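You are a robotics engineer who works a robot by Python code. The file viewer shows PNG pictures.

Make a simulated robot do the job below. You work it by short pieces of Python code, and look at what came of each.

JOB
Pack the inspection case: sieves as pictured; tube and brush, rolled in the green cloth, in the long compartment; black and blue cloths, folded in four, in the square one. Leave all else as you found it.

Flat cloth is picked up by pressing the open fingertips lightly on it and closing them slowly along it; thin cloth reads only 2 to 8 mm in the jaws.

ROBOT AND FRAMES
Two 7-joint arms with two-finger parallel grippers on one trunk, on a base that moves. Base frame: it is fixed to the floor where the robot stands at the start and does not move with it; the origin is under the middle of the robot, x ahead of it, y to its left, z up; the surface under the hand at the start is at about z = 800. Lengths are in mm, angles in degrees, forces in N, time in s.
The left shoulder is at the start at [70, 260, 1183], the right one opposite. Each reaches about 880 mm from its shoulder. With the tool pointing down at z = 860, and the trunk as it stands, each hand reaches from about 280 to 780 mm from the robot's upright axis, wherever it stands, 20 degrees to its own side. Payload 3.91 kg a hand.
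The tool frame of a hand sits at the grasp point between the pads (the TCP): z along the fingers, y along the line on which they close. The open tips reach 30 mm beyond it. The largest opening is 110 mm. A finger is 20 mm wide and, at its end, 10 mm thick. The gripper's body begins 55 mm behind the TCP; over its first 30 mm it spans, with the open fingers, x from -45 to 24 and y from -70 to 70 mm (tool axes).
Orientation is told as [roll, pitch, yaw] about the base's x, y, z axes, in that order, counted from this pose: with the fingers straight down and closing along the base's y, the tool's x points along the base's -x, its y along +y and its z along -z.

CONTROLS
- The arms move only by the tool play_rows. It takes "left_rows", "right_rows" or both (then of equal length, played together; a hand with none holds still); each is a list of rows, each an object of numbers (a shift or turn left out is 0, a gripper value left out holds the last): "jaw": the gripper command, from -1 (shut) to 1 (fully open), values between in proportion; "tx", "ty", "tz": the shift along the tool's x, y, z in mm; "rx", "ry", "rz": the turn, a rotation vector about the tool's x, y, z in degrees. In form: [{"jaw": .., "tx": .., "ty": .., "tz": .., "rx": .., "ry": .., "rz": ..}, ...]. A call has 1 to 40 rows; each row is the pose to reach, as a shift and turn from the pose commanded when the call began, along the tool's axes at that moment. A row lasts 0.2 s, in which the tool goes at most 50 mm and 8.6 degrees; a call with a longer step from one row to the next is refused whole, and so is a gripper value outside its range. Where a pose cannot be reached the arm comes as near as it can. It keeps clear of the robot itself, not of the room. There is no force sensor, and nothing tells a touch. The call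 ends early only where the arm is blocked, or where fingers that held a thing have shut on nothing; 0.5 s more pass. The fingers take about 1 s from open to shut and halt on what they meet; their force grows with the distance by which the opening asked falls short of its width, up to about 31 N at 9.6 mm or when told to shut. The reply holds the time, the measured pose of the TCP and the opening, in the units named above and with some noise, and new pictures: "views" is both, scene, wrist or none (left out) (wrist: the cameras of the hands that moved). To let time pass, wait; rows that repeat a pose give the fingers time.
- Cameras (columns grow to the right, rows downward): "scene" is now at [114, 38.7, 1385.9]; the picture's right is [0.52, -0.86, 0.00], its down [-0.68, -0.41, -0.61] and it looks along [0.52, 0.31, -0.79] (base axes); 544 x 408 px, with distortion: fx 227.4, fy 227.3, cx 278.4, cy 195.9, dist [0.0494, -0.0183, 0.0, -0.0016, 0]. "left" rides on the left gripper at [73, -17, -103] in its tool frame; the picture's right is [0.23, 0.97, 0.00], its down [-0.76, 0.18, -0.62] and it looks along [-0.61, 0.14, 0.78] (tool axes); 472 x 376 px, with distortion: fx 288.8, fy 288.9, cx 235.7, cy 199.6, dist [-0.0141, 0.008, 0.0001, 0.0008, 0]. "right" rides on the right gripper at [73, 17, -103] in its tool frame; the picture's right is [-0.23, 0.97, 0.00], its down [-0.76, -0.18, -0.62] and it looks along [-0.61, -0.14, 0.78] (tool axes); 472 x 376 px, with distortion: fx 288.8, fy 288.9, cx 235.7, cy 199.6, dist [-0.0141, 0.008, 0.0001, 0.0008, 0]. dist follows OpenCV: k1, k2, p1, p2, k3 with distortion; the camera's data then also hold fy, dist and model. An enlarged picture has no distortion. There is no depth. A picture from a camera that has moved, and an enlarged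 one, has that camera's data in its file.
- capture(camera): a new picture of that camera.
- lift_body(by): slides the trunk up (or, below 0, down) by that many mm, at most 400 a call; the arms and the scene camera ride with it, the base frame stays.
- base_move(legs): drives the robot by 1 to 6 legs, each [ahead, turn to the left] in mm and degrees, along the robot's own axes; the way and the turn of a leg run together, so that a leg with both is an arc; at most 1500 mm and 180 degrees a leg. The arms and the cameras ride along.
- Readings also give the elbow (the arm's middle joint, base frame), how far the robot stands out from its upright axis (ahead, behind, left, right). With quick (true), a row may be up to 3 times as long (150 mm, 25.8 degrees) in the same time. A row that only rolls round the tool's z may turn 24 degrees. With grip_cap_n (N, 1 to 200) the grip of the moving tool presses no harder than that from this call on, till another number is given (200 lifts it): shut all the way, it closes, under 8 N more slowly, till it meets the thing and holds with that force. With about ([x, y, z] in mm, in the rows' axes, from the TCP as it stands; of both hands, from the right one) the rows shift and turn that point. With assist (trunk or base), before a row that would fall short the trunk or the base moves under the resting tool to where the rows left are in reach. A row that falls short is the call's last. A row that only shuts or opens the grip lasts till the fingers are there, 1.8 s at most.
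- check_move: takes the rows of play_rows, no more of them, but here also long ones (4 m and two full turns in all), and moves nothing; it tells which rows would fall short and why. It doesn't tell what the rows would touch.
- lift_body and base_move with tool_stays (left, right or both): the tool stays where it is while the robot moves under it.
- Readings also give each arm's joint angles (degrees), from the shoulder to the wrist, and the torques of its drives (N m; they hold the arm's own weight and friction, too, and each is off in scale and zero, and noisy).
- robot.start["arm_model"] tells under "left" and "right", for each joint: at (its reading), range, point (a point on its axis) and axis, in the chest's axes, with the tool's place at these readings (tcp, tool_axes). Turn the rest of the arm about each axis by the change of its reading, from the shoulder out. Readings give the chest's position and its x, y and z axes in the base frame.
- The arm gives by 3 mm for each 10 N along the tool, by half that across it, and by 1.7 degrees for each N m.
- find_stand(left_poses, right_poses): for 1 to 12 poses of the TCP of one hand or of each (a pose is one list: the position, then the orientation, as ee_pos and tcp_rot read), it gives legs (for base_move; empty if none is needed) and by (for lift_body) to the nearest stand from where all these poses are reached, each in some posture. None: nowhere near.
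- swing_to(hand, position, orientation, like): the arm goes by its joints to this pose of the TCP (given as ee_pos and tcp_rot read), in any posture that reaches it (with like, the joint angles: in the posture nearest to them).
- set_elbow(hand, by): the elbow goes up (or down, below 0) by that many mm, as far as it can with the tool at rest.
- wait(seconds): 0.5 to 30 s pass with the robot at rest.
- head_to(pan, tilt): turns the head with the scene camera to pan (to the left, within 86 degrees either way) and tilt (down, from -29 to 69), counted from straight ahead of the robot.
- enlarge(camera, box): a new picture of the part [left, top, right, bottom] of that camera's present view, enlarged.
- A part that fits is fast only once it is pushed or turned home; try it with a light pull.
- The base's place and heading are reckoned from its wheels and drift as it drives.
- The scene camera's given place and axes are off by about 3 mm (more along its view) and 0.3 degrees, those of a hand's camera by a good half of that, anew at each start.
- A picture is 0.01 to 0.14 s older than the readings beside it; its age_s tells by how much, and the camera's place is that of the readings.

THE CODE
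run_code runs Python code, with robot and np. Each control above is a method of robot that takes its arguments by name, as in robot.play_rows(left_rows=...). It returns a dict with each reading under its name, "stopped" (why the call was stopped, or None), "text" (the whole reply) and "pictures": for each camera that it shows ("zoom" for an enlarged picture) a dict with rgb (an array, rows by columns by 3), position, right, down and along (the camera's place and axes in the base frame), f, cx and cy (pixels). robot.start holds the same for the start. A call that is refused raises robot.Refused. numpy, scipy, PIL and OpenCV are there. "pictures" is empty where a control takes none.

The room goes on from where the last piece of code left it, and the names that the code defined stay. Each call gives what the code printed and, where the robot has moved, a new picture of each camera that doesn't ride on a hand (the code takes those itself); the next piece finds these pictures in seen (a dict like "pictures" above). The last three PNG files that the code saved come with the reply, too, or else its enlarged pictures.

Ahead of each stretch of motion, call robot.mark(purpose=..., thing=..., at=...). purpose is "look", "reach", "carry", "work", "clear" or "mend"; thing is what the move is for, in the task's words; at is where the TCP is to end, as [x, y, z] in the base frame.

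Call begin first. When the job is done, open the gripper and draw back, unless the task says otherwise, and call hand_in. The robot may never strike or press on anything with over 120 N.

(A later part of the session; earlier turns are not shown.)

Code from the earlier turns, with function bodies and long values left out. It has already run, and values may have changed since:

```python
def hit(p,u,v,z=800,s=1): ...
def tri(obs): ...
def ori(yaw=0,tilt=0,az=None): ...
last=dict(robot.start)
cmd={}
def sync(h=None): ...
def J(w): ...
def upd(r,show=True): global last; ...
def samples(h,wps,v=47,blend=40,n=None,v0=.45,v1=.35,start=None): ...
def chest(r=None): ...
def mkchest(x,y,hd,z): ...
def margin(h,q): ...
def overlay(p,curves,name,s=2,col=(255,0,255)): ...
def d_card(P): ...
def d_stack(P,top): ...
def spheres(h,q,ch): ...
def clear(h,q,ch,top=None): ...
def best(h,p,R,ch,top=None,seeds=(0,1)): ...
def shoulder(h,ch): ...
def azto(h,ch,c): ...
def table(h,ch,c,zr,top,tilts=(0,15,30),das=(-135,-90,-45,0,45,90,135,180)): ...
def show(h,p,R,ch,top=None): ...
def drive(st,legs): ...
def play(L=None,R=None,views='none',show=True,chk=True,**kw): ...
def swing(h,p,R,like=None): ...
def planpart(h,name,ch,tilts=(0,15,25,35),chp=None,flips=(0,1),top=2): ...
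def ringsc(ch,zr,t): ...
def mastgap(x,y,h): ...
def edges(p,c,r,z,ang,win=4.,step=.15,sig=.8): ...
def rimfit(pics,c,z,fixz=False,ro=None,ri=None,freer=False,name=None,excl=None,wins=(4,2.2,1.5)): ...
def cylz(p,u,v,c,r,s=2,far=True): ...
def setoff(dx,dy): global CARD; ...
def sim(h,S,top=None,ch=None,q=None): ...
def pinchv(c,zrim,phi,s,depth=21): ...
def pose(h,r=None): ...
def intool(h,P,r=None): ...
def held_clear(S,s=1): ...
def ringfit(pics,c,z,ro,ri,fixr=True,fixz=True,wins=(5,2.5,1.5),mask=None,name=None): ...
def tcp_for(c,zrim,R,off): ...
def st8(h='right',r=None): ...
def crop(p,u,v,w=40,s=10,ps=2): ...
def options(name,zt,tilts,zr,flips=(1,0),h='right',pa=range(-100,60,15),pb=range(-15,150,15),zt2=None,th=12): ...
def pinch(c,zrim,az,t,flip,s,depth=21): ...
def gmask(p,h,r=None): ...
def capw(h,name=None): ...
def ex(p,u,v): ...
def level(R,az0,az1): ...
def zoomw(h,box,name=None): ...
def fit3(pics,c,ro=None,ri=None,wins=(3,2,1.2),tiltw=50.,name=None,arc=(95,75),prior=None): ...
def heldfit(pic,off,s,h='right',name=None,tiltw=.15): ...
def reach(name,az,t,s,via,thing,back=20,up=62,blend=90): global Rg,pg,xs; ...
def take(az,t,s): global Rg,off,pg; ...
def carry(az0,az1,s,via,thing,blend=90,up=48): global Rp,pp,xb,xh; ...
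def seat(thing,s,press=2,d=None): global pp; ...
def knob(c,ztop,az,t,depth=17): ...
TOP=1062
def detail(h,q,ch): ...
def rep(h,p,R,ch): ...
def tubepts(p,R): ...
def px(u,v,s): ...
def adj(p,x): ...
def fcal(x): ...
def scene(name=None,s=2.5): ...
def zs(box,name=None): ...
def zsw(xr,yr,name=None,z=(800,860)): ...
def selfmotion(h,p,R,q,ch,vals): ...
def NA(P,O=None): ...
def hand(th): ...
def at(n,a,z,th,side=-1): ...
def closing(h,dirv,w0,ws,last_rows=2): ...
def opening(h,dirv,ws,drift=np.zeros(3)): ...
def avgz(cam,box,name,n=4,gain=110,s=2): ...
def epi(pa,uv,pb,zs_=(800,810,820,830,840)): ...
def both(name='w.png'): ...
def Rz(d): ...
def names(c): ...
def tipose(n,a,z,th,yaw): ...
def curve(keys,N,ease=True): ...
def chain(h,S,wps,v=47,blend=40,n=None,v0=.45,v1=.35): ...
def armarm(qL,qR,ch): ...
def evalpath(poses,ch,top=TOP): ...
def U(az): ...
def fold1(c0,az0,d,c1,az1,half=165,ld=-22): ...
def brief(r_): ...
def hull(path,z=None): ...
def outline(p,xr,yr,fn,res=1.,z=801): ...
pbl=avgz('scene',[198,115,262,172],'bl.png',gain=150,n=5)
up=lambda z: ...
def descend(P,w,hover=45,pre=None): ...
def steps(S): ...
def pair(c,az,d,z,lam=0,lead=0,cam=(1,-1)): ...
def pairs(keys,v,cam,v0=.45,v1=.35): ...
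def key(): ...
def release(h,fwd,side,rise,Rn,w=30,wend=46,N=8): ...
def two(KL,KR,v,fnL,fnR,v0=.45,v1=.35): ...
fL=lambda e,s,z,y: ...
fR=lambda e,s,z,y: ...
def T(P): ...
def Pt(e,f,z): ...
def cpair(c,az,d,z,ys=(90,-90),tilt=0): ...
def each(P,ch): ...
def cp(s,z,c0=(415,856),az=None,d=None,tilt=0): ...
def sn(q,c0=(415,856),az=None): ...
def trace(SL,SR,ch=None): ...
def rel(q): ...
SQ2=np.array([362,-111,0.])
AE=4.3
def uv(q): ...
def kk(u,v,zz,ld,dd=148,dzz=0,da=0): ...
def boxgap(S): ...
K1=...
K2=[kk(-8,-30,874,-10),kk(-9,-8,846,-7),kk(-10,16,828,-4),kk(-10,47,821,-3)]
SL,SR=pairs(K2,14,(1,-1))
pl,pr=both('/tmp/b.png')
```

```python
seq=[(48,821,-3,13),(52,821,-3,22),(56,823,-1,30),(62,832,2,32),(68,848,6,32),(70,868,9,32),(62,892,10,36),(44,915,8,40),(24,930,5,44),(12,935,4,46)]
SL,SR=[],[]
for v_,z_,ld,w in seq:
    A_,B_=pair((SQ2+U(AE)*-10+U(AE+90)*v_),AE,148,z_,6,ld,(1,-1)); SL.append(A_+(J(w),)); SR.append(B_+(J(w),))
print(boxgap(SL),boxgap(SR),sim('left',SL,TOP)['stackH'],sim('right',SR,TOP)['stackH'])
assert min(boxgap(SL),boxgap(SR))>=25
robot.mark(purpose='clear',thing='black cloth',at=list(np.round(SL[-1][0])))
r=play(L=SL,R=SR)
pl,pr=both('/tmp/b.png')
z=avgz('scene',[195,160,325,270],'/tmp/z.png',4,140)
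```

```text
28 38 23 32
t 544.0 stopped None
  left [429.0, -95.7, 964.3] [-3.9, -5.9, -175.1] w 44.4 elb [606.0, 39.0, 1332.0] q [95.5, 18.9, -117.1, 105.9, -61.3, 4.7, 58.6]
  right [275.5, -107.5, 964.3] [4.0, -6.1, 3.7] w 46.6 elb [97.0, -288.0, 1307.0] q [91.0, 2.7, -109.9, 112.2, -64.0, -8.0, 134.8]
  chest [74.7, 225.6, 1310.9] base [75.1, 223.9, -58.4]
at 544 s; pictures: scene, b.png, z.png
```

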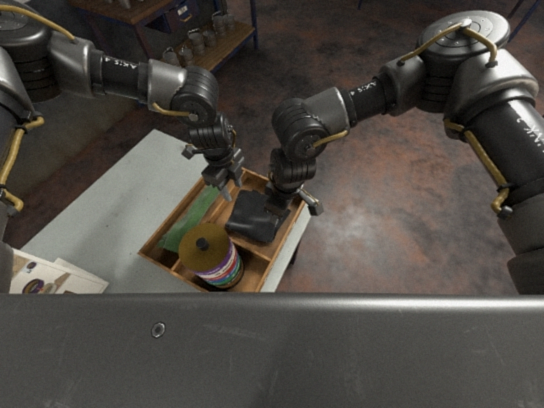

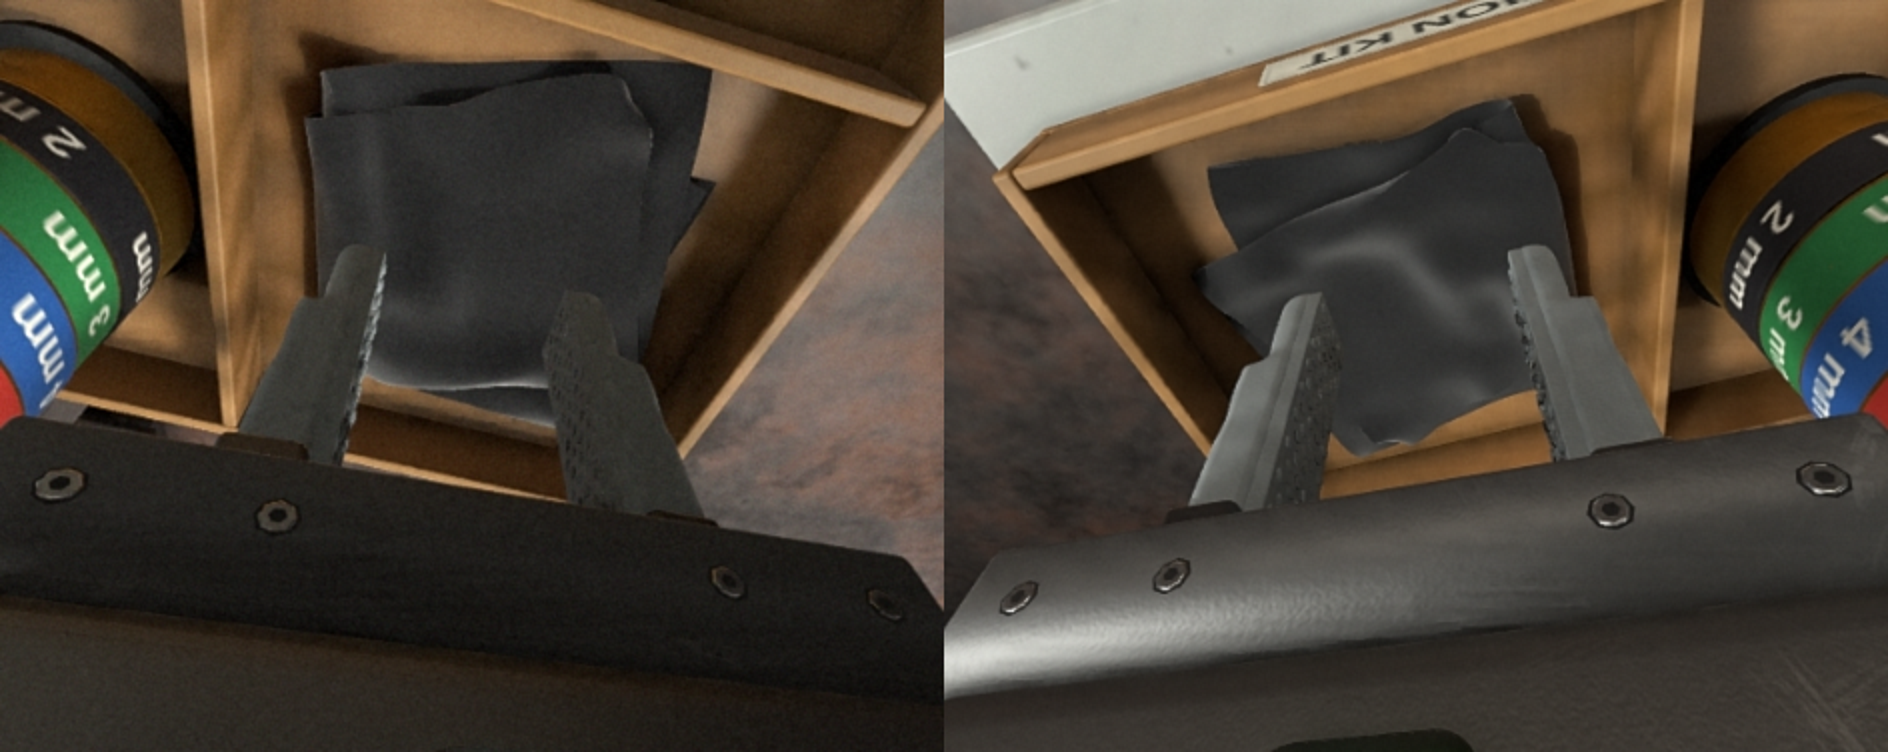

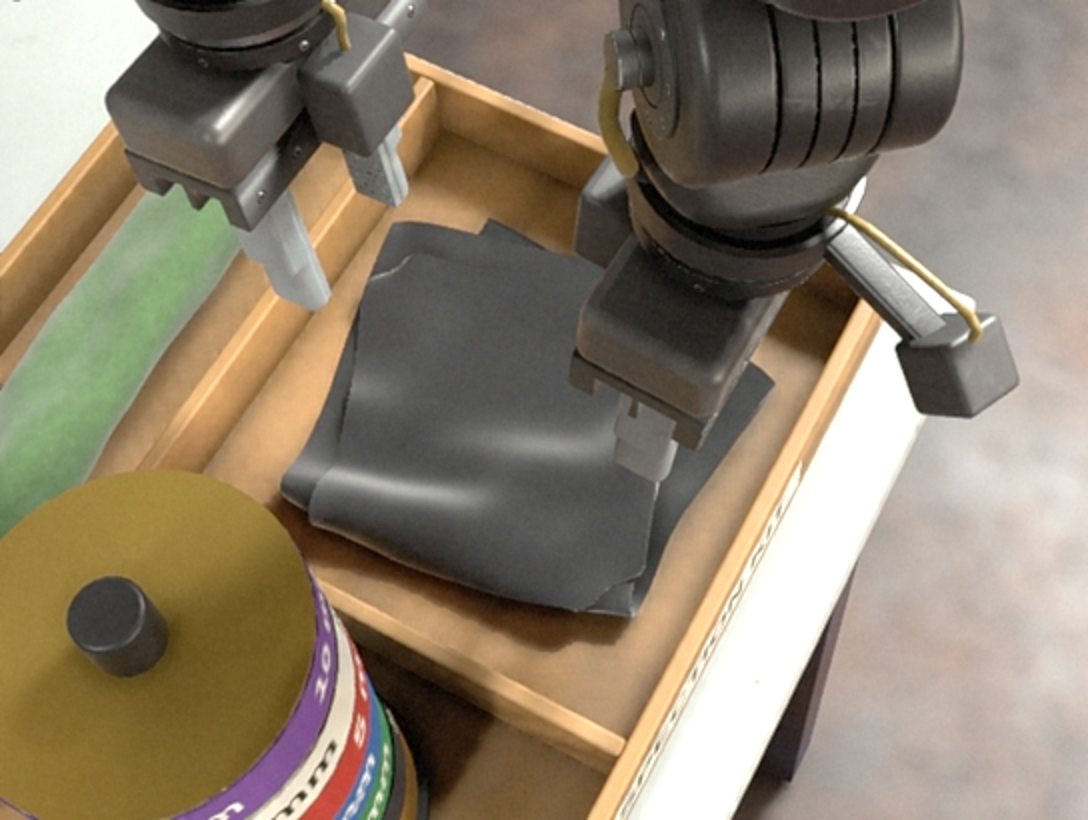

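```python
a=avgz('left',[250,10,380,140],'/tmp/zl.png',8,70)
for nm,(u,v,zz) in dict(TRa=(622,80,816),TRb=(652,132,816),LR=(712,68,811),LL=(714,182,810),inner=(322,72,820),outer=(305,118,825)).items(): print(nm,uv(hit(pl,u,v,zz,2)))
for nm,(u,v,zz) in dict(fL=(1208,168,812),fR=(1195,272,822),ctr=(1510,98,815)).items(): print(nm,uv(hit(pr,u-944,v,zz,2)))
print(tri([(z,282,487,2),(pl,322,72,2)]),tri([(z,310,520,2),(pl,305,118,2)]))
b=avgz('right',[100,35,340,235],'/tmp/zr.png',8,70)
```

```text
TRa [ 98. -28. 816.]
TRb [ 84. -47. 816.]
LR [110. -59. 811.]
LL [ 70. -82. 810.]
inner [ 73.  83. 820.]
outer [ 56.  88. 825.]
fL [-91. -63. 812.]
fR [-53. -87. 822.]
ctr [-86.  64. 815.]
(array([429.4, -22.4, 821.2]), [0.5, 0.5]) (array([410.1, -17.3, 820.2]), [0.9, 0.9])
at 544 s; pictures: zl.png, zr.png
```

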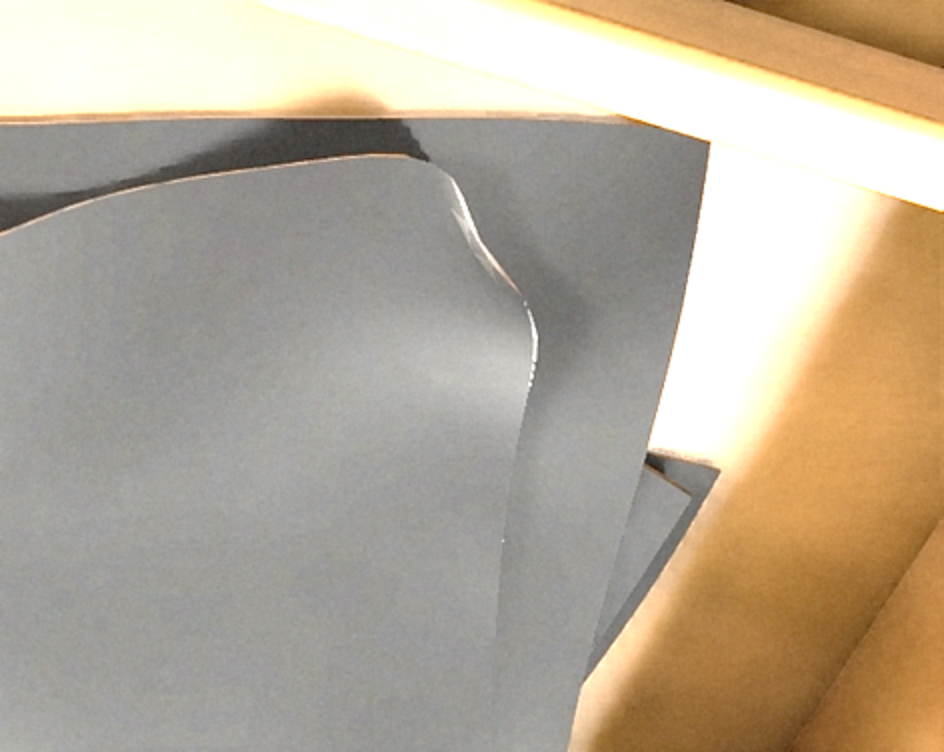

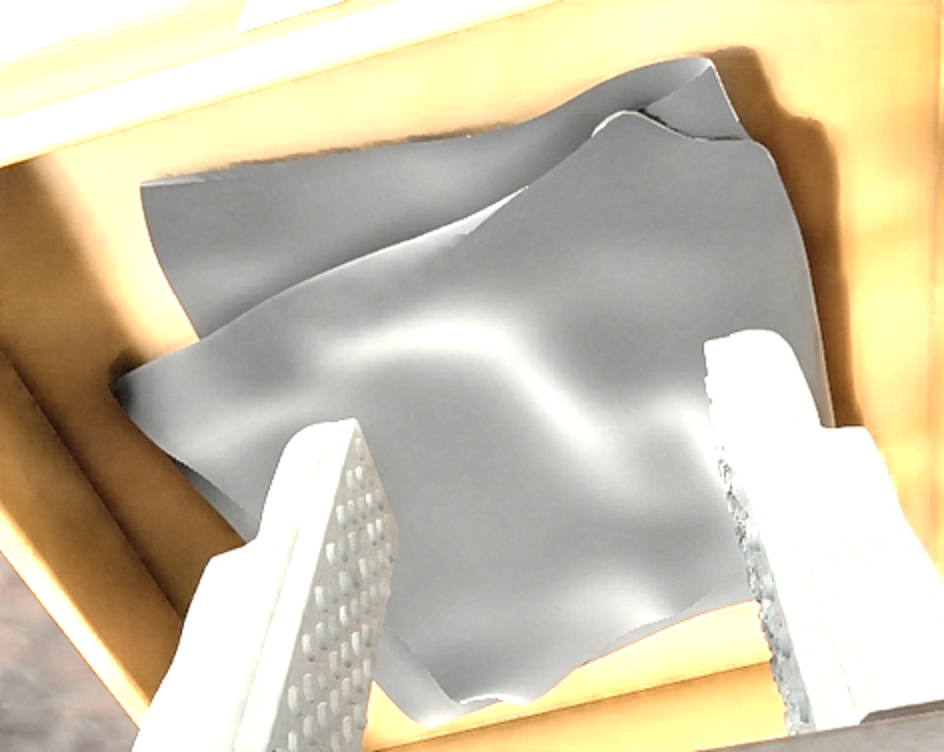

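```python
print(tri([(a,719,468,2),(z,489,219,2)]), tri([(b,141,185,2),(z,775,384,2)]))
print('fR',[uv(hit(b,u,v,814,2)).tolist() for u,v in [(110,385),(170,455),(235,530),(200,338)]])
q,e=tri([(pr,1195-944,272,2),(pl,640,362,2)]); print(uv(q),e)
def W3(u,v,zz): return SQ2+U(AE)*u+U(AE+90)*v+up(zz)
def hp(h,u,v,zz,lam,lead=0):
    A_,B_=pair((0,0),AE,0,0,lam,lead,(1,-1)); R_=(A_ if h=='left' else B_)[1]
    return W3(u,v,zz)-30*R_[:,2],R_
wL=[hp('left',88,-8,862,4)+(0,),hp('left',88,-10,826,4)+(0,)]
wR=[hp('right',-44,-80,862,8)+(0,),hp('right',-40,-85,832,8)+(0,)]
SL=samples('left',wL,30,25,9); SR=samples('right',wR,30,25,9)
print([o[0] for o in trace(SL,SR)],sim('left',SL,TOP),sim('right',SR,TOP))
```

```text
(array([ 438. , -188.2,  807. ]), [1.5, 1.5]) (array([ 276.1, -181.2,  811.5]), [0.1, 0.1])
fR [[-48.0, -93.0, 814.0], [-25.0, -89.0, 814.0], [4.0, -83.0, 814.0], [-54.0, -67.0, 814.0]]
[ -40. -100.  796.] [0.8, 0.8]
[75, 74, 71, 70, 68, 64, 61, 58, 57] {'card': 304, 'stack': 113, 'stackH': 74, 'low': 59, 'chest': 255, 'margin': 23, 'err': np.float64(0.1), 'q': [84, 17, -123, 92, -53, -4, 47]} {'card': 501, 'stack': 123, 'stackH': 83, 'low': 63, 'chest': 184, 'margin': 20, 'err': np.float64(0.2), 'q': [82, 2, -118, 84, -54, -8, 109]}
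at 544 s; pictures: none, as the robot has not moved
```

```python
wL=[hp('left',88,-6,862,4)+(0,),hp('left',88,-10,826,4)+(0,)]
wR=[hp('right',-40,-78,866,8)+(0,),hp('right',-30,-85,834,8)+(0,)]
SL=samples('left',wL,30,25,9,.45,.5); SR=samples('right',wR,30,25,9,.45,.5)
SL+=[hp('left',88,-10,zz,4)+(-1.,) for zz in (817,812,809.3)]
SR+=[hp('right',-30,-85,zz,8)+(-1.,) for zz in (820,813,809.3)]
robot.mark(purpose='work',thing='black cloth',at=list(np.round(SL[-1][0])))
r=play(L=SL,R=SR)
st8('left'),st8('right')
pl,pr=both('/tmp/b.png')
z=avgz('scene',[195,160,325,270],'/tmp/z.png',4,140)
```

```text
t 546.9 stopped None
  left [453.0, -114.1, 841.0] [0.1, -3.8, -175.5] w 0.0 elb [592.0, 31.0, 1246.0] q [82.7, 16.0, -124.0, 90.0, -51.2, -4.4, 46.6]
  right [335.2, -198.2, 842.1] [-0.3, -8.0, 4.5] w 0.0 elb [110.0, -267.0, 1226.0] q [79.4, -0.8, -119.1, 78.7, -52.1, -7.6, 107.2]
  chest [73.6, 226.3, 1310.1] base [75.1, 223.9, -58.4]
  cmd [ 452.6 -114.2  839.2] meas-cmd [0.4 0.1 1.8] rot err [-0.1 -0.2  0.2] w 0.0 tq [16.5, -0.31, 3.96, 0.75, 0.13, -0.06, 0.13]
  cmd [ 334.3 -198.3  839. ] meas-cmd [0.9 0.1 3.1] rot err [-0.3 -0.   0.2] w 0.0 tq [20.94, -2.23, 3.93, -2.26, 0.18, 0.06, -0.05]
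at 547 s; pictures: scene, b.png, z.png
```

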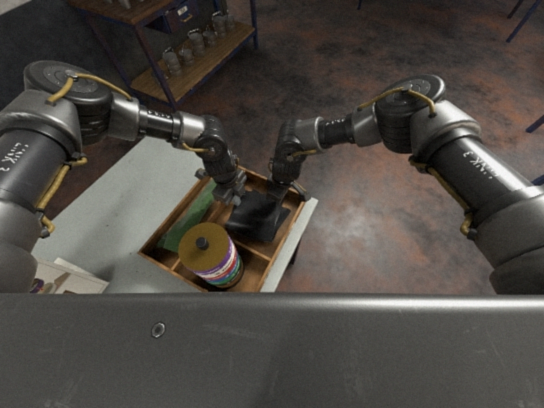

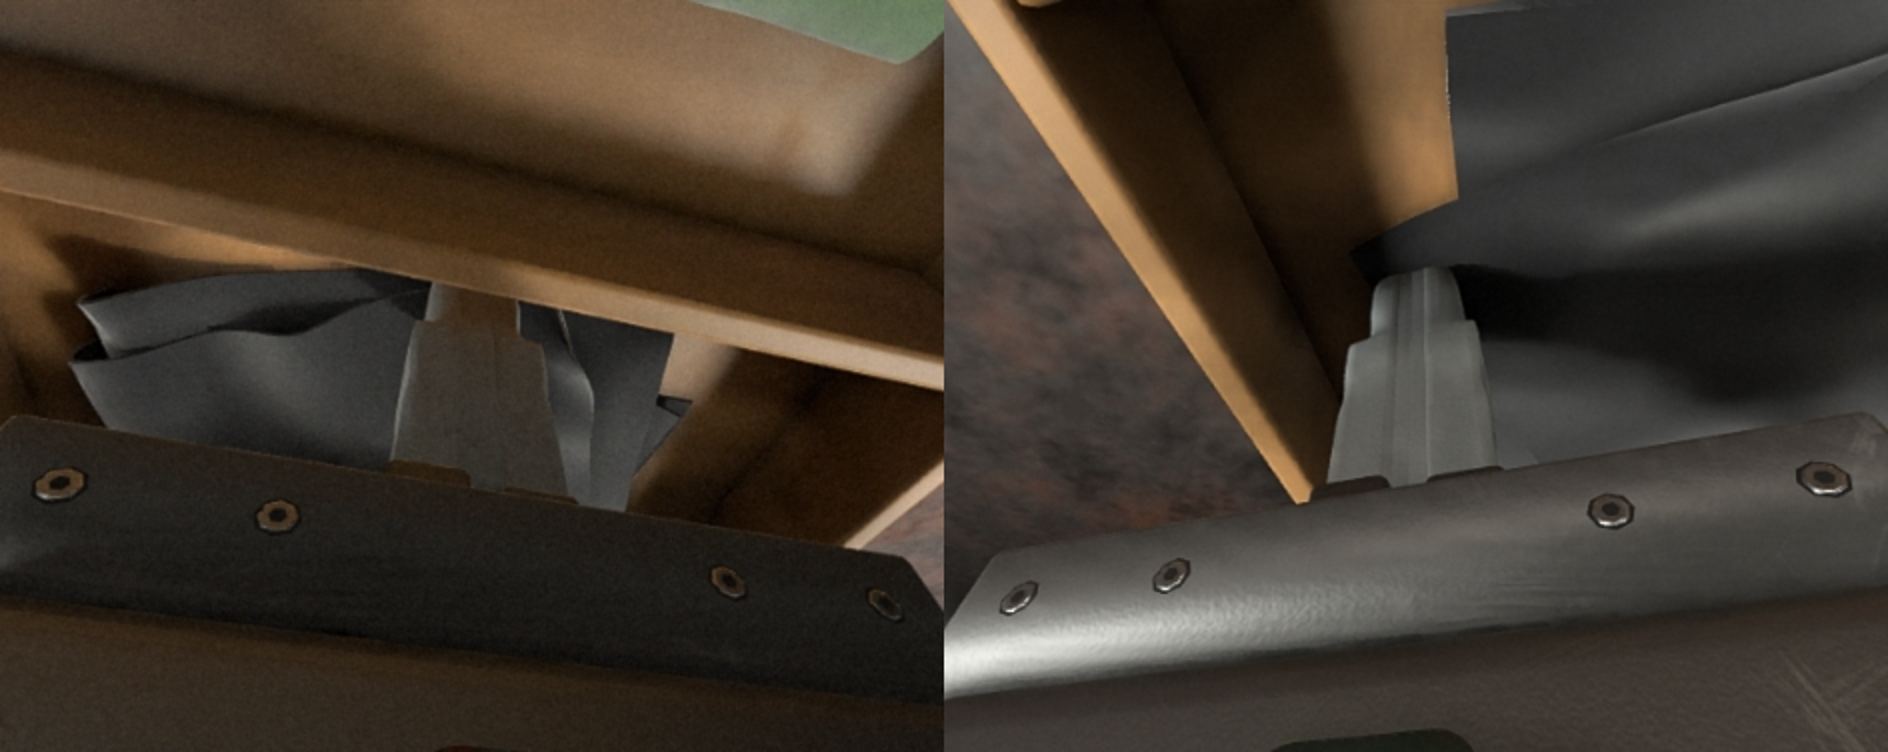

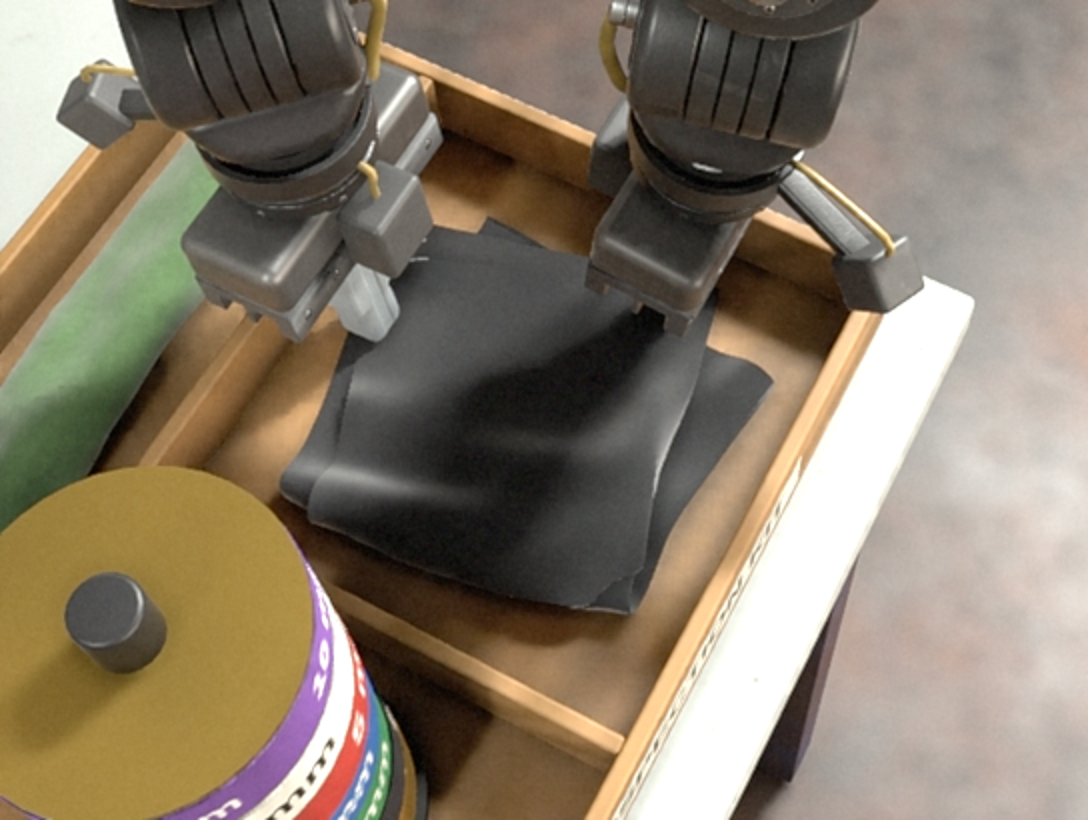

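```python
SL=[hp('left',88-6*f,-10-24*f,809.8,4)+(-1.,) for f in (.2,.4,.6,.8,1)]+[hp('left',82,-34,zz,4)+(-1.,) for zz in (816,830,846,860,868,872)]
SR=[hp('right',-30-7*f,-85+1*f,811,8)+(-1.,) for f in (.2,.4,.6,.8,1,1)]+[hp('right',-37-26*f,-84+4*f,811,8)+(-1.,) for f in (.2,.4,.6,.8,1)]
robot.mark(purpose='work',thing='black cloth',at=list(np.round(SR[-1][0])))
r=play(L=SL,R=SR)
pl,pr=both('/tmp/b.png')
z=avgz('scene',[195,160,325,270],'/tmp/z.png',4,140)
```

```text
t 549.5 stopped None
  left [449.3, -138.7, 901.4] [-0.1, -3.9, -175.4] w 0.0 elb [590.0, 23.0, 1286.0] q [88.7, 15.3, -119.8, 92.0, -57.0, 0.3, 49.5]
  right [302.5, -196.1, 842.2] [-0.2, -8.1, 4.4] w 0.0 elb [83.0, -285.0, 1226.0] q [79.5, 3.9, -119.0, 87.0, -52.1, -11.9, 109.0]
  chest [74.7, 225.5, 1309.8] base [75.1, 223.9, -58.4]
at 550 s; pictures: scene, b.png, z.png
```

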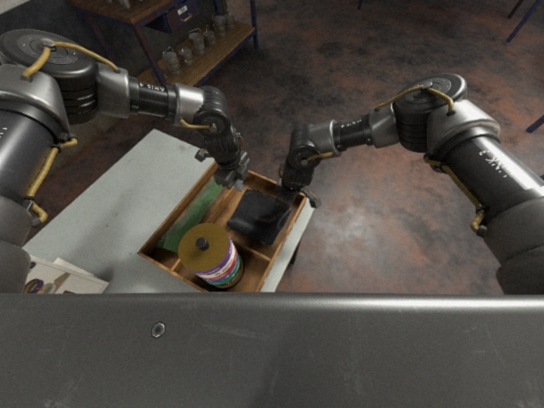

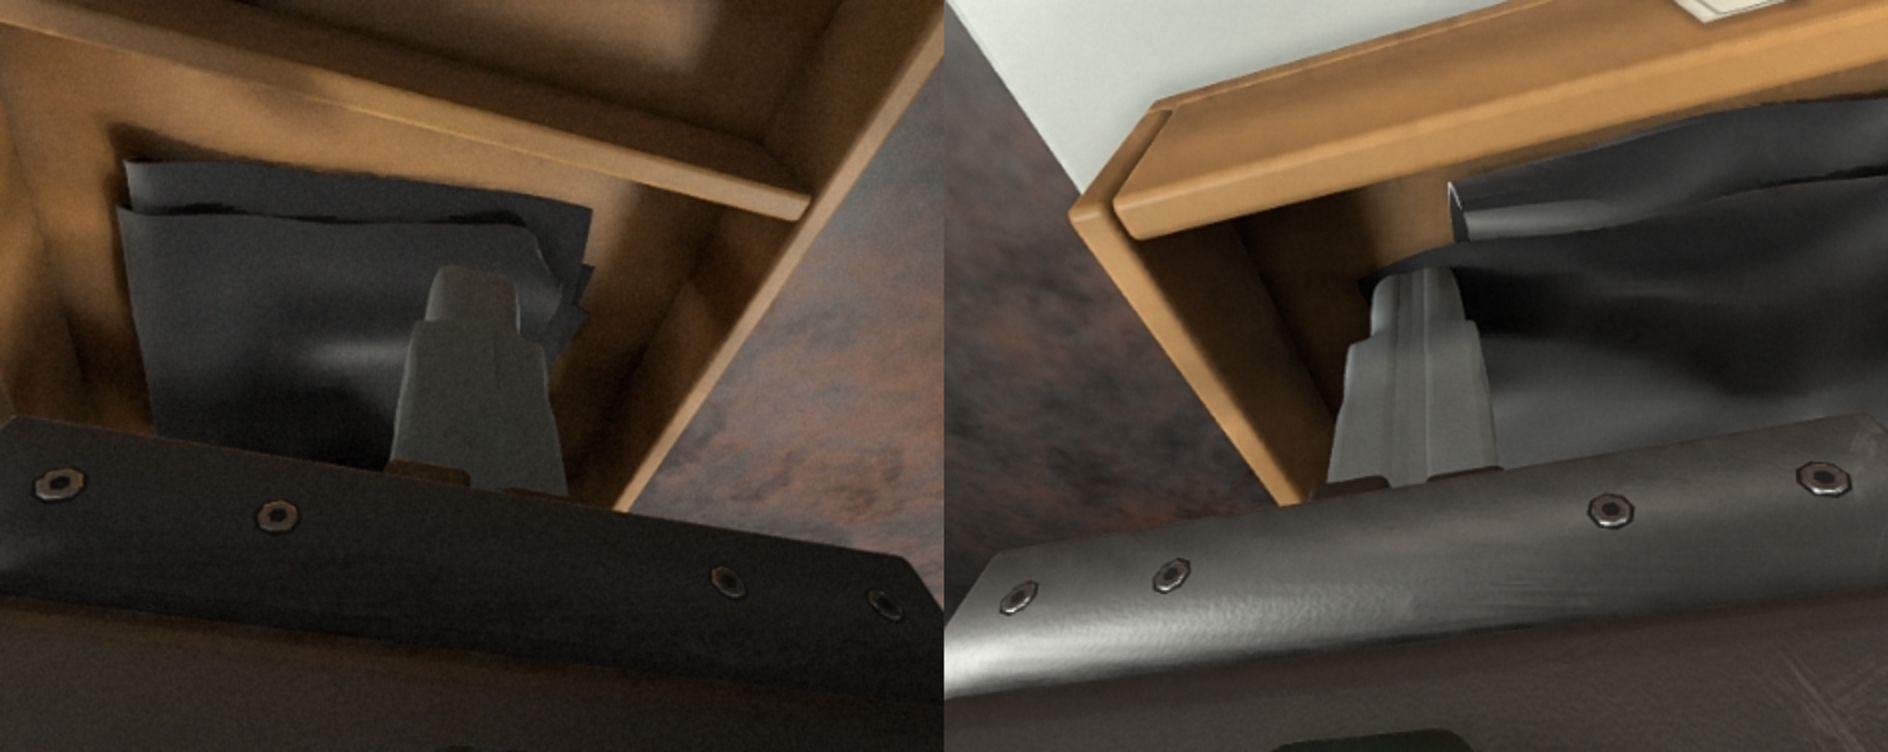

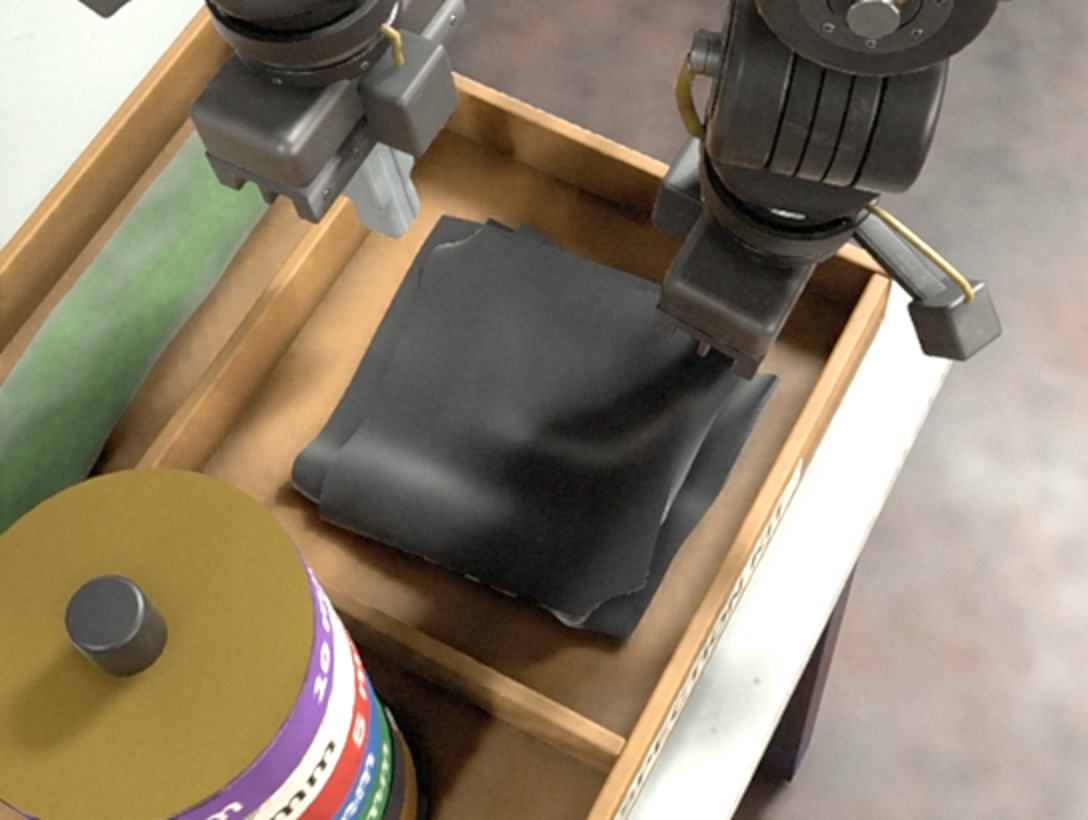

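```python
for nm,(u,v,zz) in dict(TRa=(530,232,816),TRb=(562,285,816),LR=(593,209,811),TL=(595,266,809),LL=(588,315,810),inner=(124,159,820),outer=(117,207,820)).items(): print(nm,uv(hit(pl,u,v,zz,2)))
for nm,(u,v,zz) in dict(fL=(1451,182,814),fR=(1357,283,814)).items(): print(nm,uv(hit(pr,u-944,v,zz,2)))
import os; print([f for f in os.listdir('/tmp') if f.endswith('png')][:50])
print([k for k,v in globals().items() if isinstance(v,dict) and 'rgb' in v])
```

```text
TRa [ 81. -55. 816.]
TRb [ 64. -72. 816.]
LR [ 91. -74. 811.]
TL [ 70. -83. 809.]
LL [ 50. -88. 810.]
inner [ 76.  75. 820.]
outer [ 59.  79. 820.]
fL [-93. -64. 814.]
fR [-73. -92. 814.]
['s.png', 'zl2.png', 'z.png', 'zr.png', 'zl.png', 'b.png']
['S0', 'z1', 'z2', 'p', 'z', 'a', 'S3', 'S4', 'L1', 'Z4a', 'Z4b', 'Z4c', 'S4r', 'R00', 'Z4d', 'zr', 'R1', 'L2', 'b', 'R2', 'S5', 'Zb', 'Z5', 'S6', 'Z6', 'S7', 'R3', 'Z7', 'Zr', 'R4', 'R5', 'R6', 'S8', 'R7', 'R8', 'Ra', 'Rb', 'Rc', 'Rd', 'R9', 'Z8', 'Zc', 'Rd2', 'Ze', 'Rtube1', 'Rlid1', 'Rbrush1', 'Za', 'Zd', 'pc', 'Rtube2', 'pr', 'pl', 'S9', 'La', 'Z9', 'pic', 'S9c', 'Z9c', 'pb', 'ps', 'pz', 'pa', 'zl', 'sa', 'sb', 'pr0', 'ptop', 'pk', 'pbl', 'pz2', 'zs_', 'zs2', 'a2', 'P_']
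at 550 s; pictures: none, as the robot has not moved
```

```python
print(r['text'][:2500])
print({k:v for k,v in robot.start.items() if k not in ('pictures','text','arm_model')}.keys())
print(pbl['position'],pbl['rgb'].shape)
from PIL import Image
Image.fromarray(pbl['rgb']).resize((pbl['rgb'].shape[1]*2,pbl['rgb'].shape[0]*2),Image.LANCZOS).save('/tmp/z.png')
```

```text
time: 549.5
left_ee_pos: [449.3, -138.7, 901.4]
left_tcp_rot: [-0.1, -3.9, -175.4]
left_width: 0.0
left_joint angles: [88.7, 15.3, -119.8, 92.0, -57.0, 0.3, 49.5]
left_joint torques: [18.37, -0.48, 4.86, -0.35, -0.03, -0.04, 0.04]
left_elbow: [590.0, 23.0, 1286.0]
right_ee_pos: [302.5, -196.1, 842.2]
right_tcp_rot: [-0.2, -8.1, 4.4]
right_width: 0.0
right_joint angles: [79.5, 3.9, -119.0, 87.0, -52.1, -11.9, 109.0]
right_joint torques: [22.18, -1.14, 3.72, -1.37, -0.42, 0.15, -0.17]
right_elbow: [83.0, -285.0, 1226.0]
left joints allow a turn about the tool's z of: [230.0, -130.0]
right joints allow a turn about the tool's z of: [80.0, -290.0]
trunk travel left (down, up): [-820.0, 120.0]
robot x, y, heading: [75.1, 223.9, -58.4]
stands out: [570.0, 280.0, 410.0, 330.0]
chest position: [74.7, 225.5, 1309.8]
chest axes: [[0.5223, -0.8528, -0.0001], [0.8528, 0.5223, -0.0002], [0.0002, 0.0, 1.0]]
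head pan, tilt: [0.1, 60.1]
dict_keys(['stopped', 'time', 'left_ee_pos', 'left_tcp_rot', 'left_width', 'left_joint angles', 'left_joint torques', 'left_elbow', 'right_ee_pos', 'right_tcp_rot', 'right_width', 'right_joint angles', 'right_joint torques', 'right_elbow', 'trunk travel left (down, up)', 'robot x, y, heading', 'stands out', 'chest position', 'chest axes', 'head pan, tilt'])
[  -7.   783.6 1562.6] (410, 544, 3)
at 550 s; pictures: z.png
```

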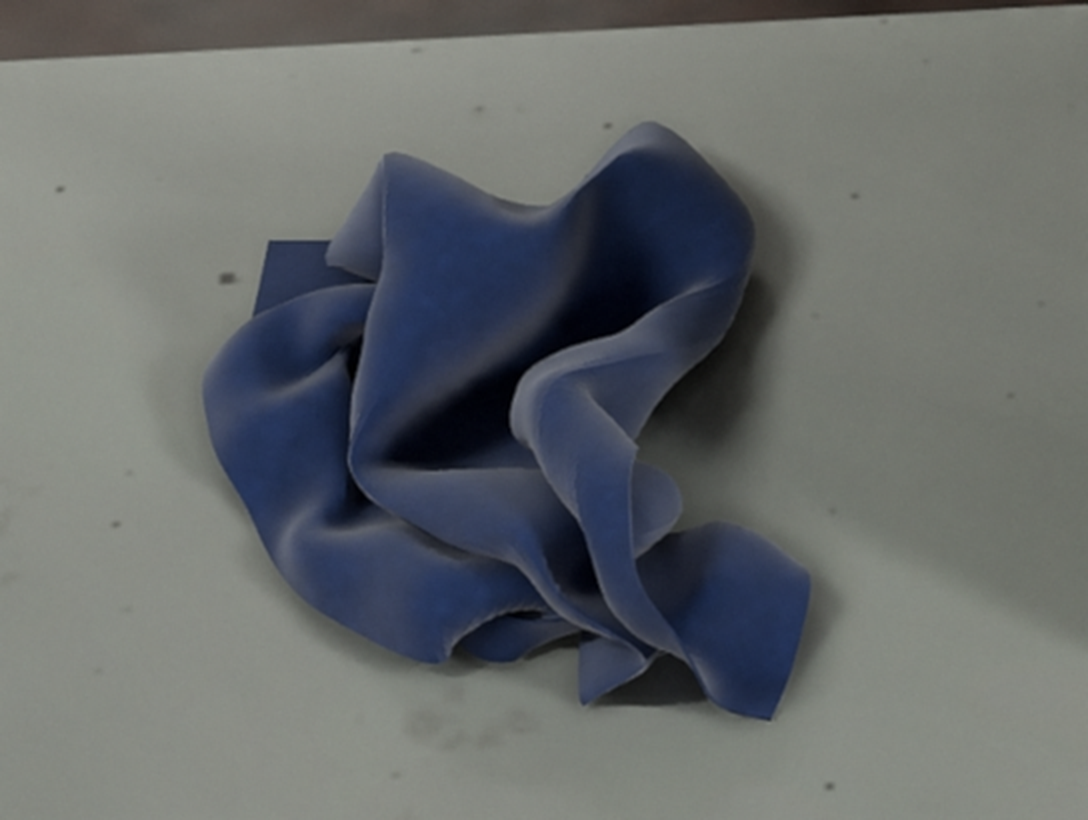

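```python
b0=np.array(last['robot x, y, heading'])
def RL2W(x,y,zz,b=None):
    b=b0 if b is None else b; return Rz(b[2])@np.array([x,y,0.])+np.array([b[0],b[1],zz])
pL,RL_=cmd['left']; pR,RR_=cmd['right']
yL=b0[2]+200; 
wL=[(pL+up(80),RL_,20),(RL2W(455,75,1075),ori(yL),46)]
wR=[(pR+up(55),RR_,0),(RL2W(420,-110,985),ori(b0[2]+110),30),(RL2W(380,-200,1030),ori(b0[2]+170),46)]
SR=samples('right',wR,46,30); SL=samples('left',wL,46,30,len(SR))
T=trace(SL,SR); print(len(SL),[o[0] for o in T],T[-1]); print(sim('left',SL,TOP),sim('right',SR,TOP),boxgap(SL))
legs=[[0,-15.4],[-584,0],[0,73.8]]
path=drive(tuple(b0),legs)
def hull2(path,qL,qR):
    ch=chest(); w={}
    for x,y,hd in path[::3]:
        c_=mkchest(x,y,hd,ch[0][2])
        for h,q in (('left',qL),('right',qR)):
            for k,v in clear(h,np.array(q,float),c_,TOP).items(): w[h[0]+k]=min(w.get(h[0]+k,1e9),round(v))
        w['mast']=min(w.get('mast',1e9),round(mastgap(x,y,hd)))
    return w
print(hull2(path,T[-1][3],T[-1][4]))
```

```text
17 [80, 82, 89, 94, 94, 92, 91, 91, 92, 95, 100, 106, 113, 122, 128, 130, 132] (132, np.float64(0.0), np.float64(0.1), [110, 10, -112, 111, -65, 12, 30], [109, 26, -122, 135, -61, -3, 23])
{'card': 329, 'stack': 145, 'stackH': 97, 'low': 115, 'chest': 248, 'margin': 19, 'err': np.float64(0.1), 'q': [110, 10, -112, 111, -65, 12, 30]} {'card': 511, 'stack': 182, 'stackH': 155, 'low': 62, 'chest': 192, 'margin': 9, 'err': np.float64(0.2), 'q': [109, 26, -122, 135, -61, -3, 23]} 109
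  -> 75 224 -74
  -> -88 785 -74
  -> -88 785 0
{'lcard': 252, 'lstack': 120, 'lstackH': 73, 'llow': 279, 'lchest': 249, 'rcard': 332, 'rstack': 288, 'rstackH': 244, 'rlow': 99, 'rchest': 192, 'mast': 17}
at 550 s; pictures: none, as the robot has not moved
```

```python
legs=[[-150,-17.5],[-437,0],[0,75.9]]
path=drive(tuple(b0),legs); print(hull2(path,T[-1][3],T[-1][4]))
```

```text
-> 17 362 -76
  -> -89 785 -76
  -> -89 785 0
{'lcard': 254, 'lstack': 138, 'lstackH': 89, 'llow': 279, 'lchest': 249, 'rcard': 334, 'rstack': 288, 'rstackH': 243, 'rlow': 99, 'rchest': 192, 'mast': 45}
at 550 s; pictures: none, as the robot has not moved
```

```python
robot.mark(purpose='clear',thing='black cloth',at=list(np.round(SR[-1][0])))
r=play(L=[(pL+up(2),RL_,-1.)]+SL,R=[(pR+up(6),RR_,-1.)]+SR)
zb=avgz('scene',[195,160,325,270],'/tmp/z.png',4,140)
robot.mark(purpose='reach',thing='blue cloth',at=[366,860,1075])
r=robot.base_move(legs=legs); upd(r,True); sync(); print(r['stopped'])
p=scene('/tmp/s.png',2.5)
```

```text
t 553.8 stopped None
  left [378.0, -124.3, 1074.7] [0.0, -0.2, 141.6] w 45.9 elb [550.0, 15.0, 1429.0] q [110.3, 9.7, -112.6, 111.2, -65.2, 12.2, 30.2]
  right [105.0, -204.9, 1030.6] [-0.1, 0.0, 111.4] w 47.0 elb [-55.0, -331.0, 1414.0] q [110.0, 25.7, -122.9, 134.5, -60.5, -2.9, 22.8]
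  chest [74.6, 225.2, 1309.2] base [75.1, 223.9, -58.4]
t 560.9 stopped None
  left [359.2, 884.1, 1074.2] [-0.1, -0.2, -158.7] w 45.9 elb [326.0, 1104.0, 1428.0] q [110.2, 9.7, -112.6, 111.1, -65.3, 12.1, 30.1]
  right [290.5, 607.0, 1029.7] [-0.1, 0.0, 171.5] w 47.0 elb [318.0, 406.0, 1413.1] q [109.8, 25.8, -122.9, 134.5, -60.5, -3.0, 22.2]
  chest [-96.1, 798.3, 1309.2] base [-100.2, 800.1, 1.0]
None
at 561 s; pictures: scene, z.png, s.png
```

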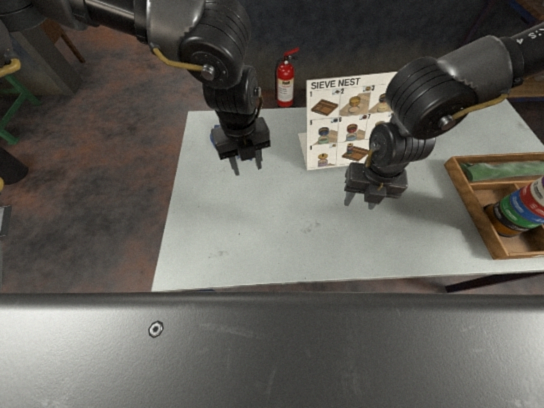

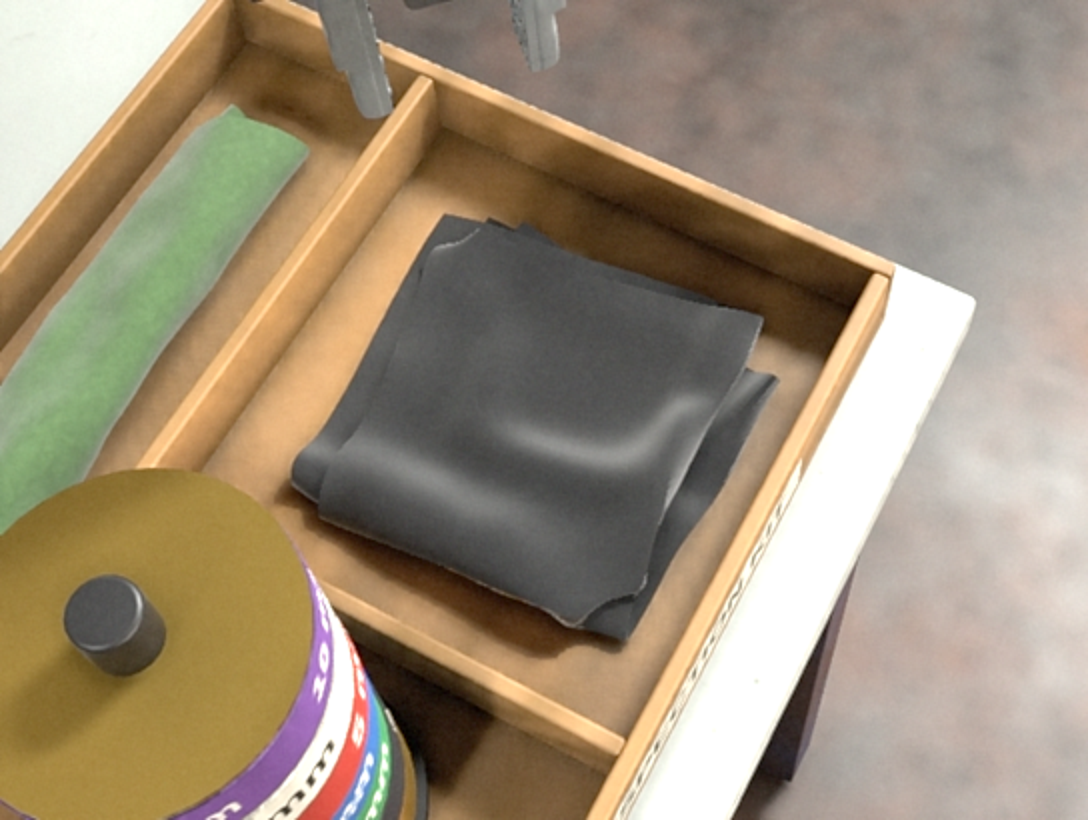

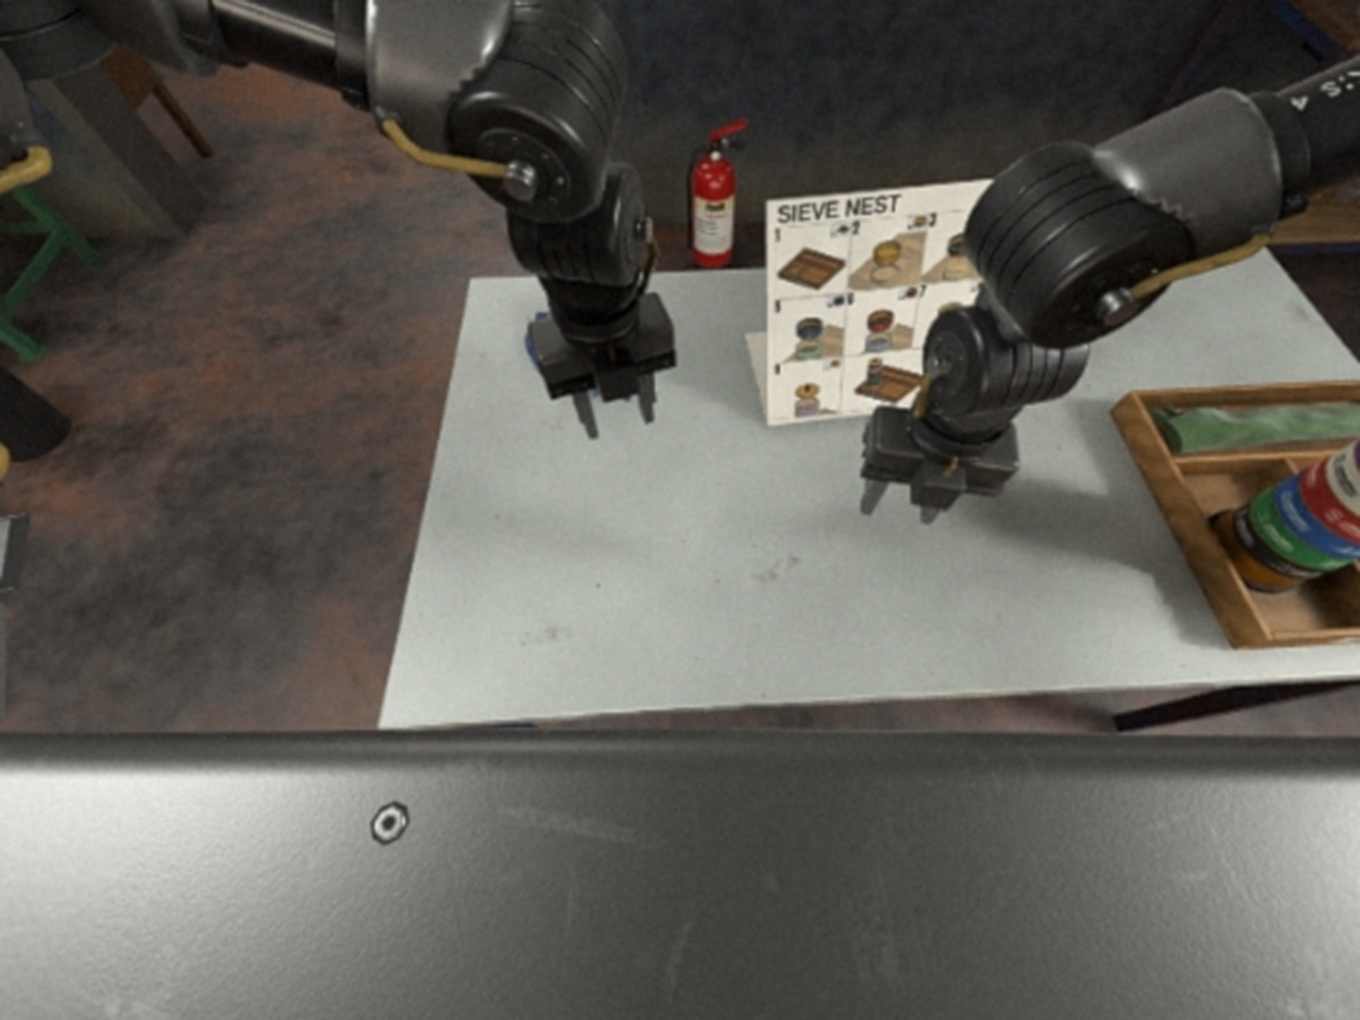

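```python
print('card',hit(p,768,426,800,2.5),'table FL',hit(p,379,727,800,2.5),'far L',hit(p,469,278,800,2.5),'case',hit(p,1235,646,800,2.5))
for nm,(u,v) in dict(C1=(770,720),eA=(808,580),eB=(715,700),C2=(585,705),C3=(268,240),spot=(829,786)).items(): print(nm,np.round(hit(pbl,u,v,801,2),1))
z=avgz('scene',[200,110,290,180],'/tmp/z.png',4,200)
pr=capw('right'); Image.fromarray(pr['rgb']).resize((944,752),Image.LANCZOS).save('/tmp/zr.png')
```

```text
card [536.8 706.2 800. ] table FL [ 103.6 1162.3  800. ] far L [ 844.4 1226.3  800. ] case [222.2 156.  800. ]
C1 [574.3 917.9 801. ]
eA [626.2 910.4 801. ]
eB [581.4 934.4 801. ]
C2 [579.3 971.9 801. ]
C3 [ 763.3 1091.3  801. ]
spot [550.9 899.3 801. ]
at 561 s; pictures: z.png, zr.png
```

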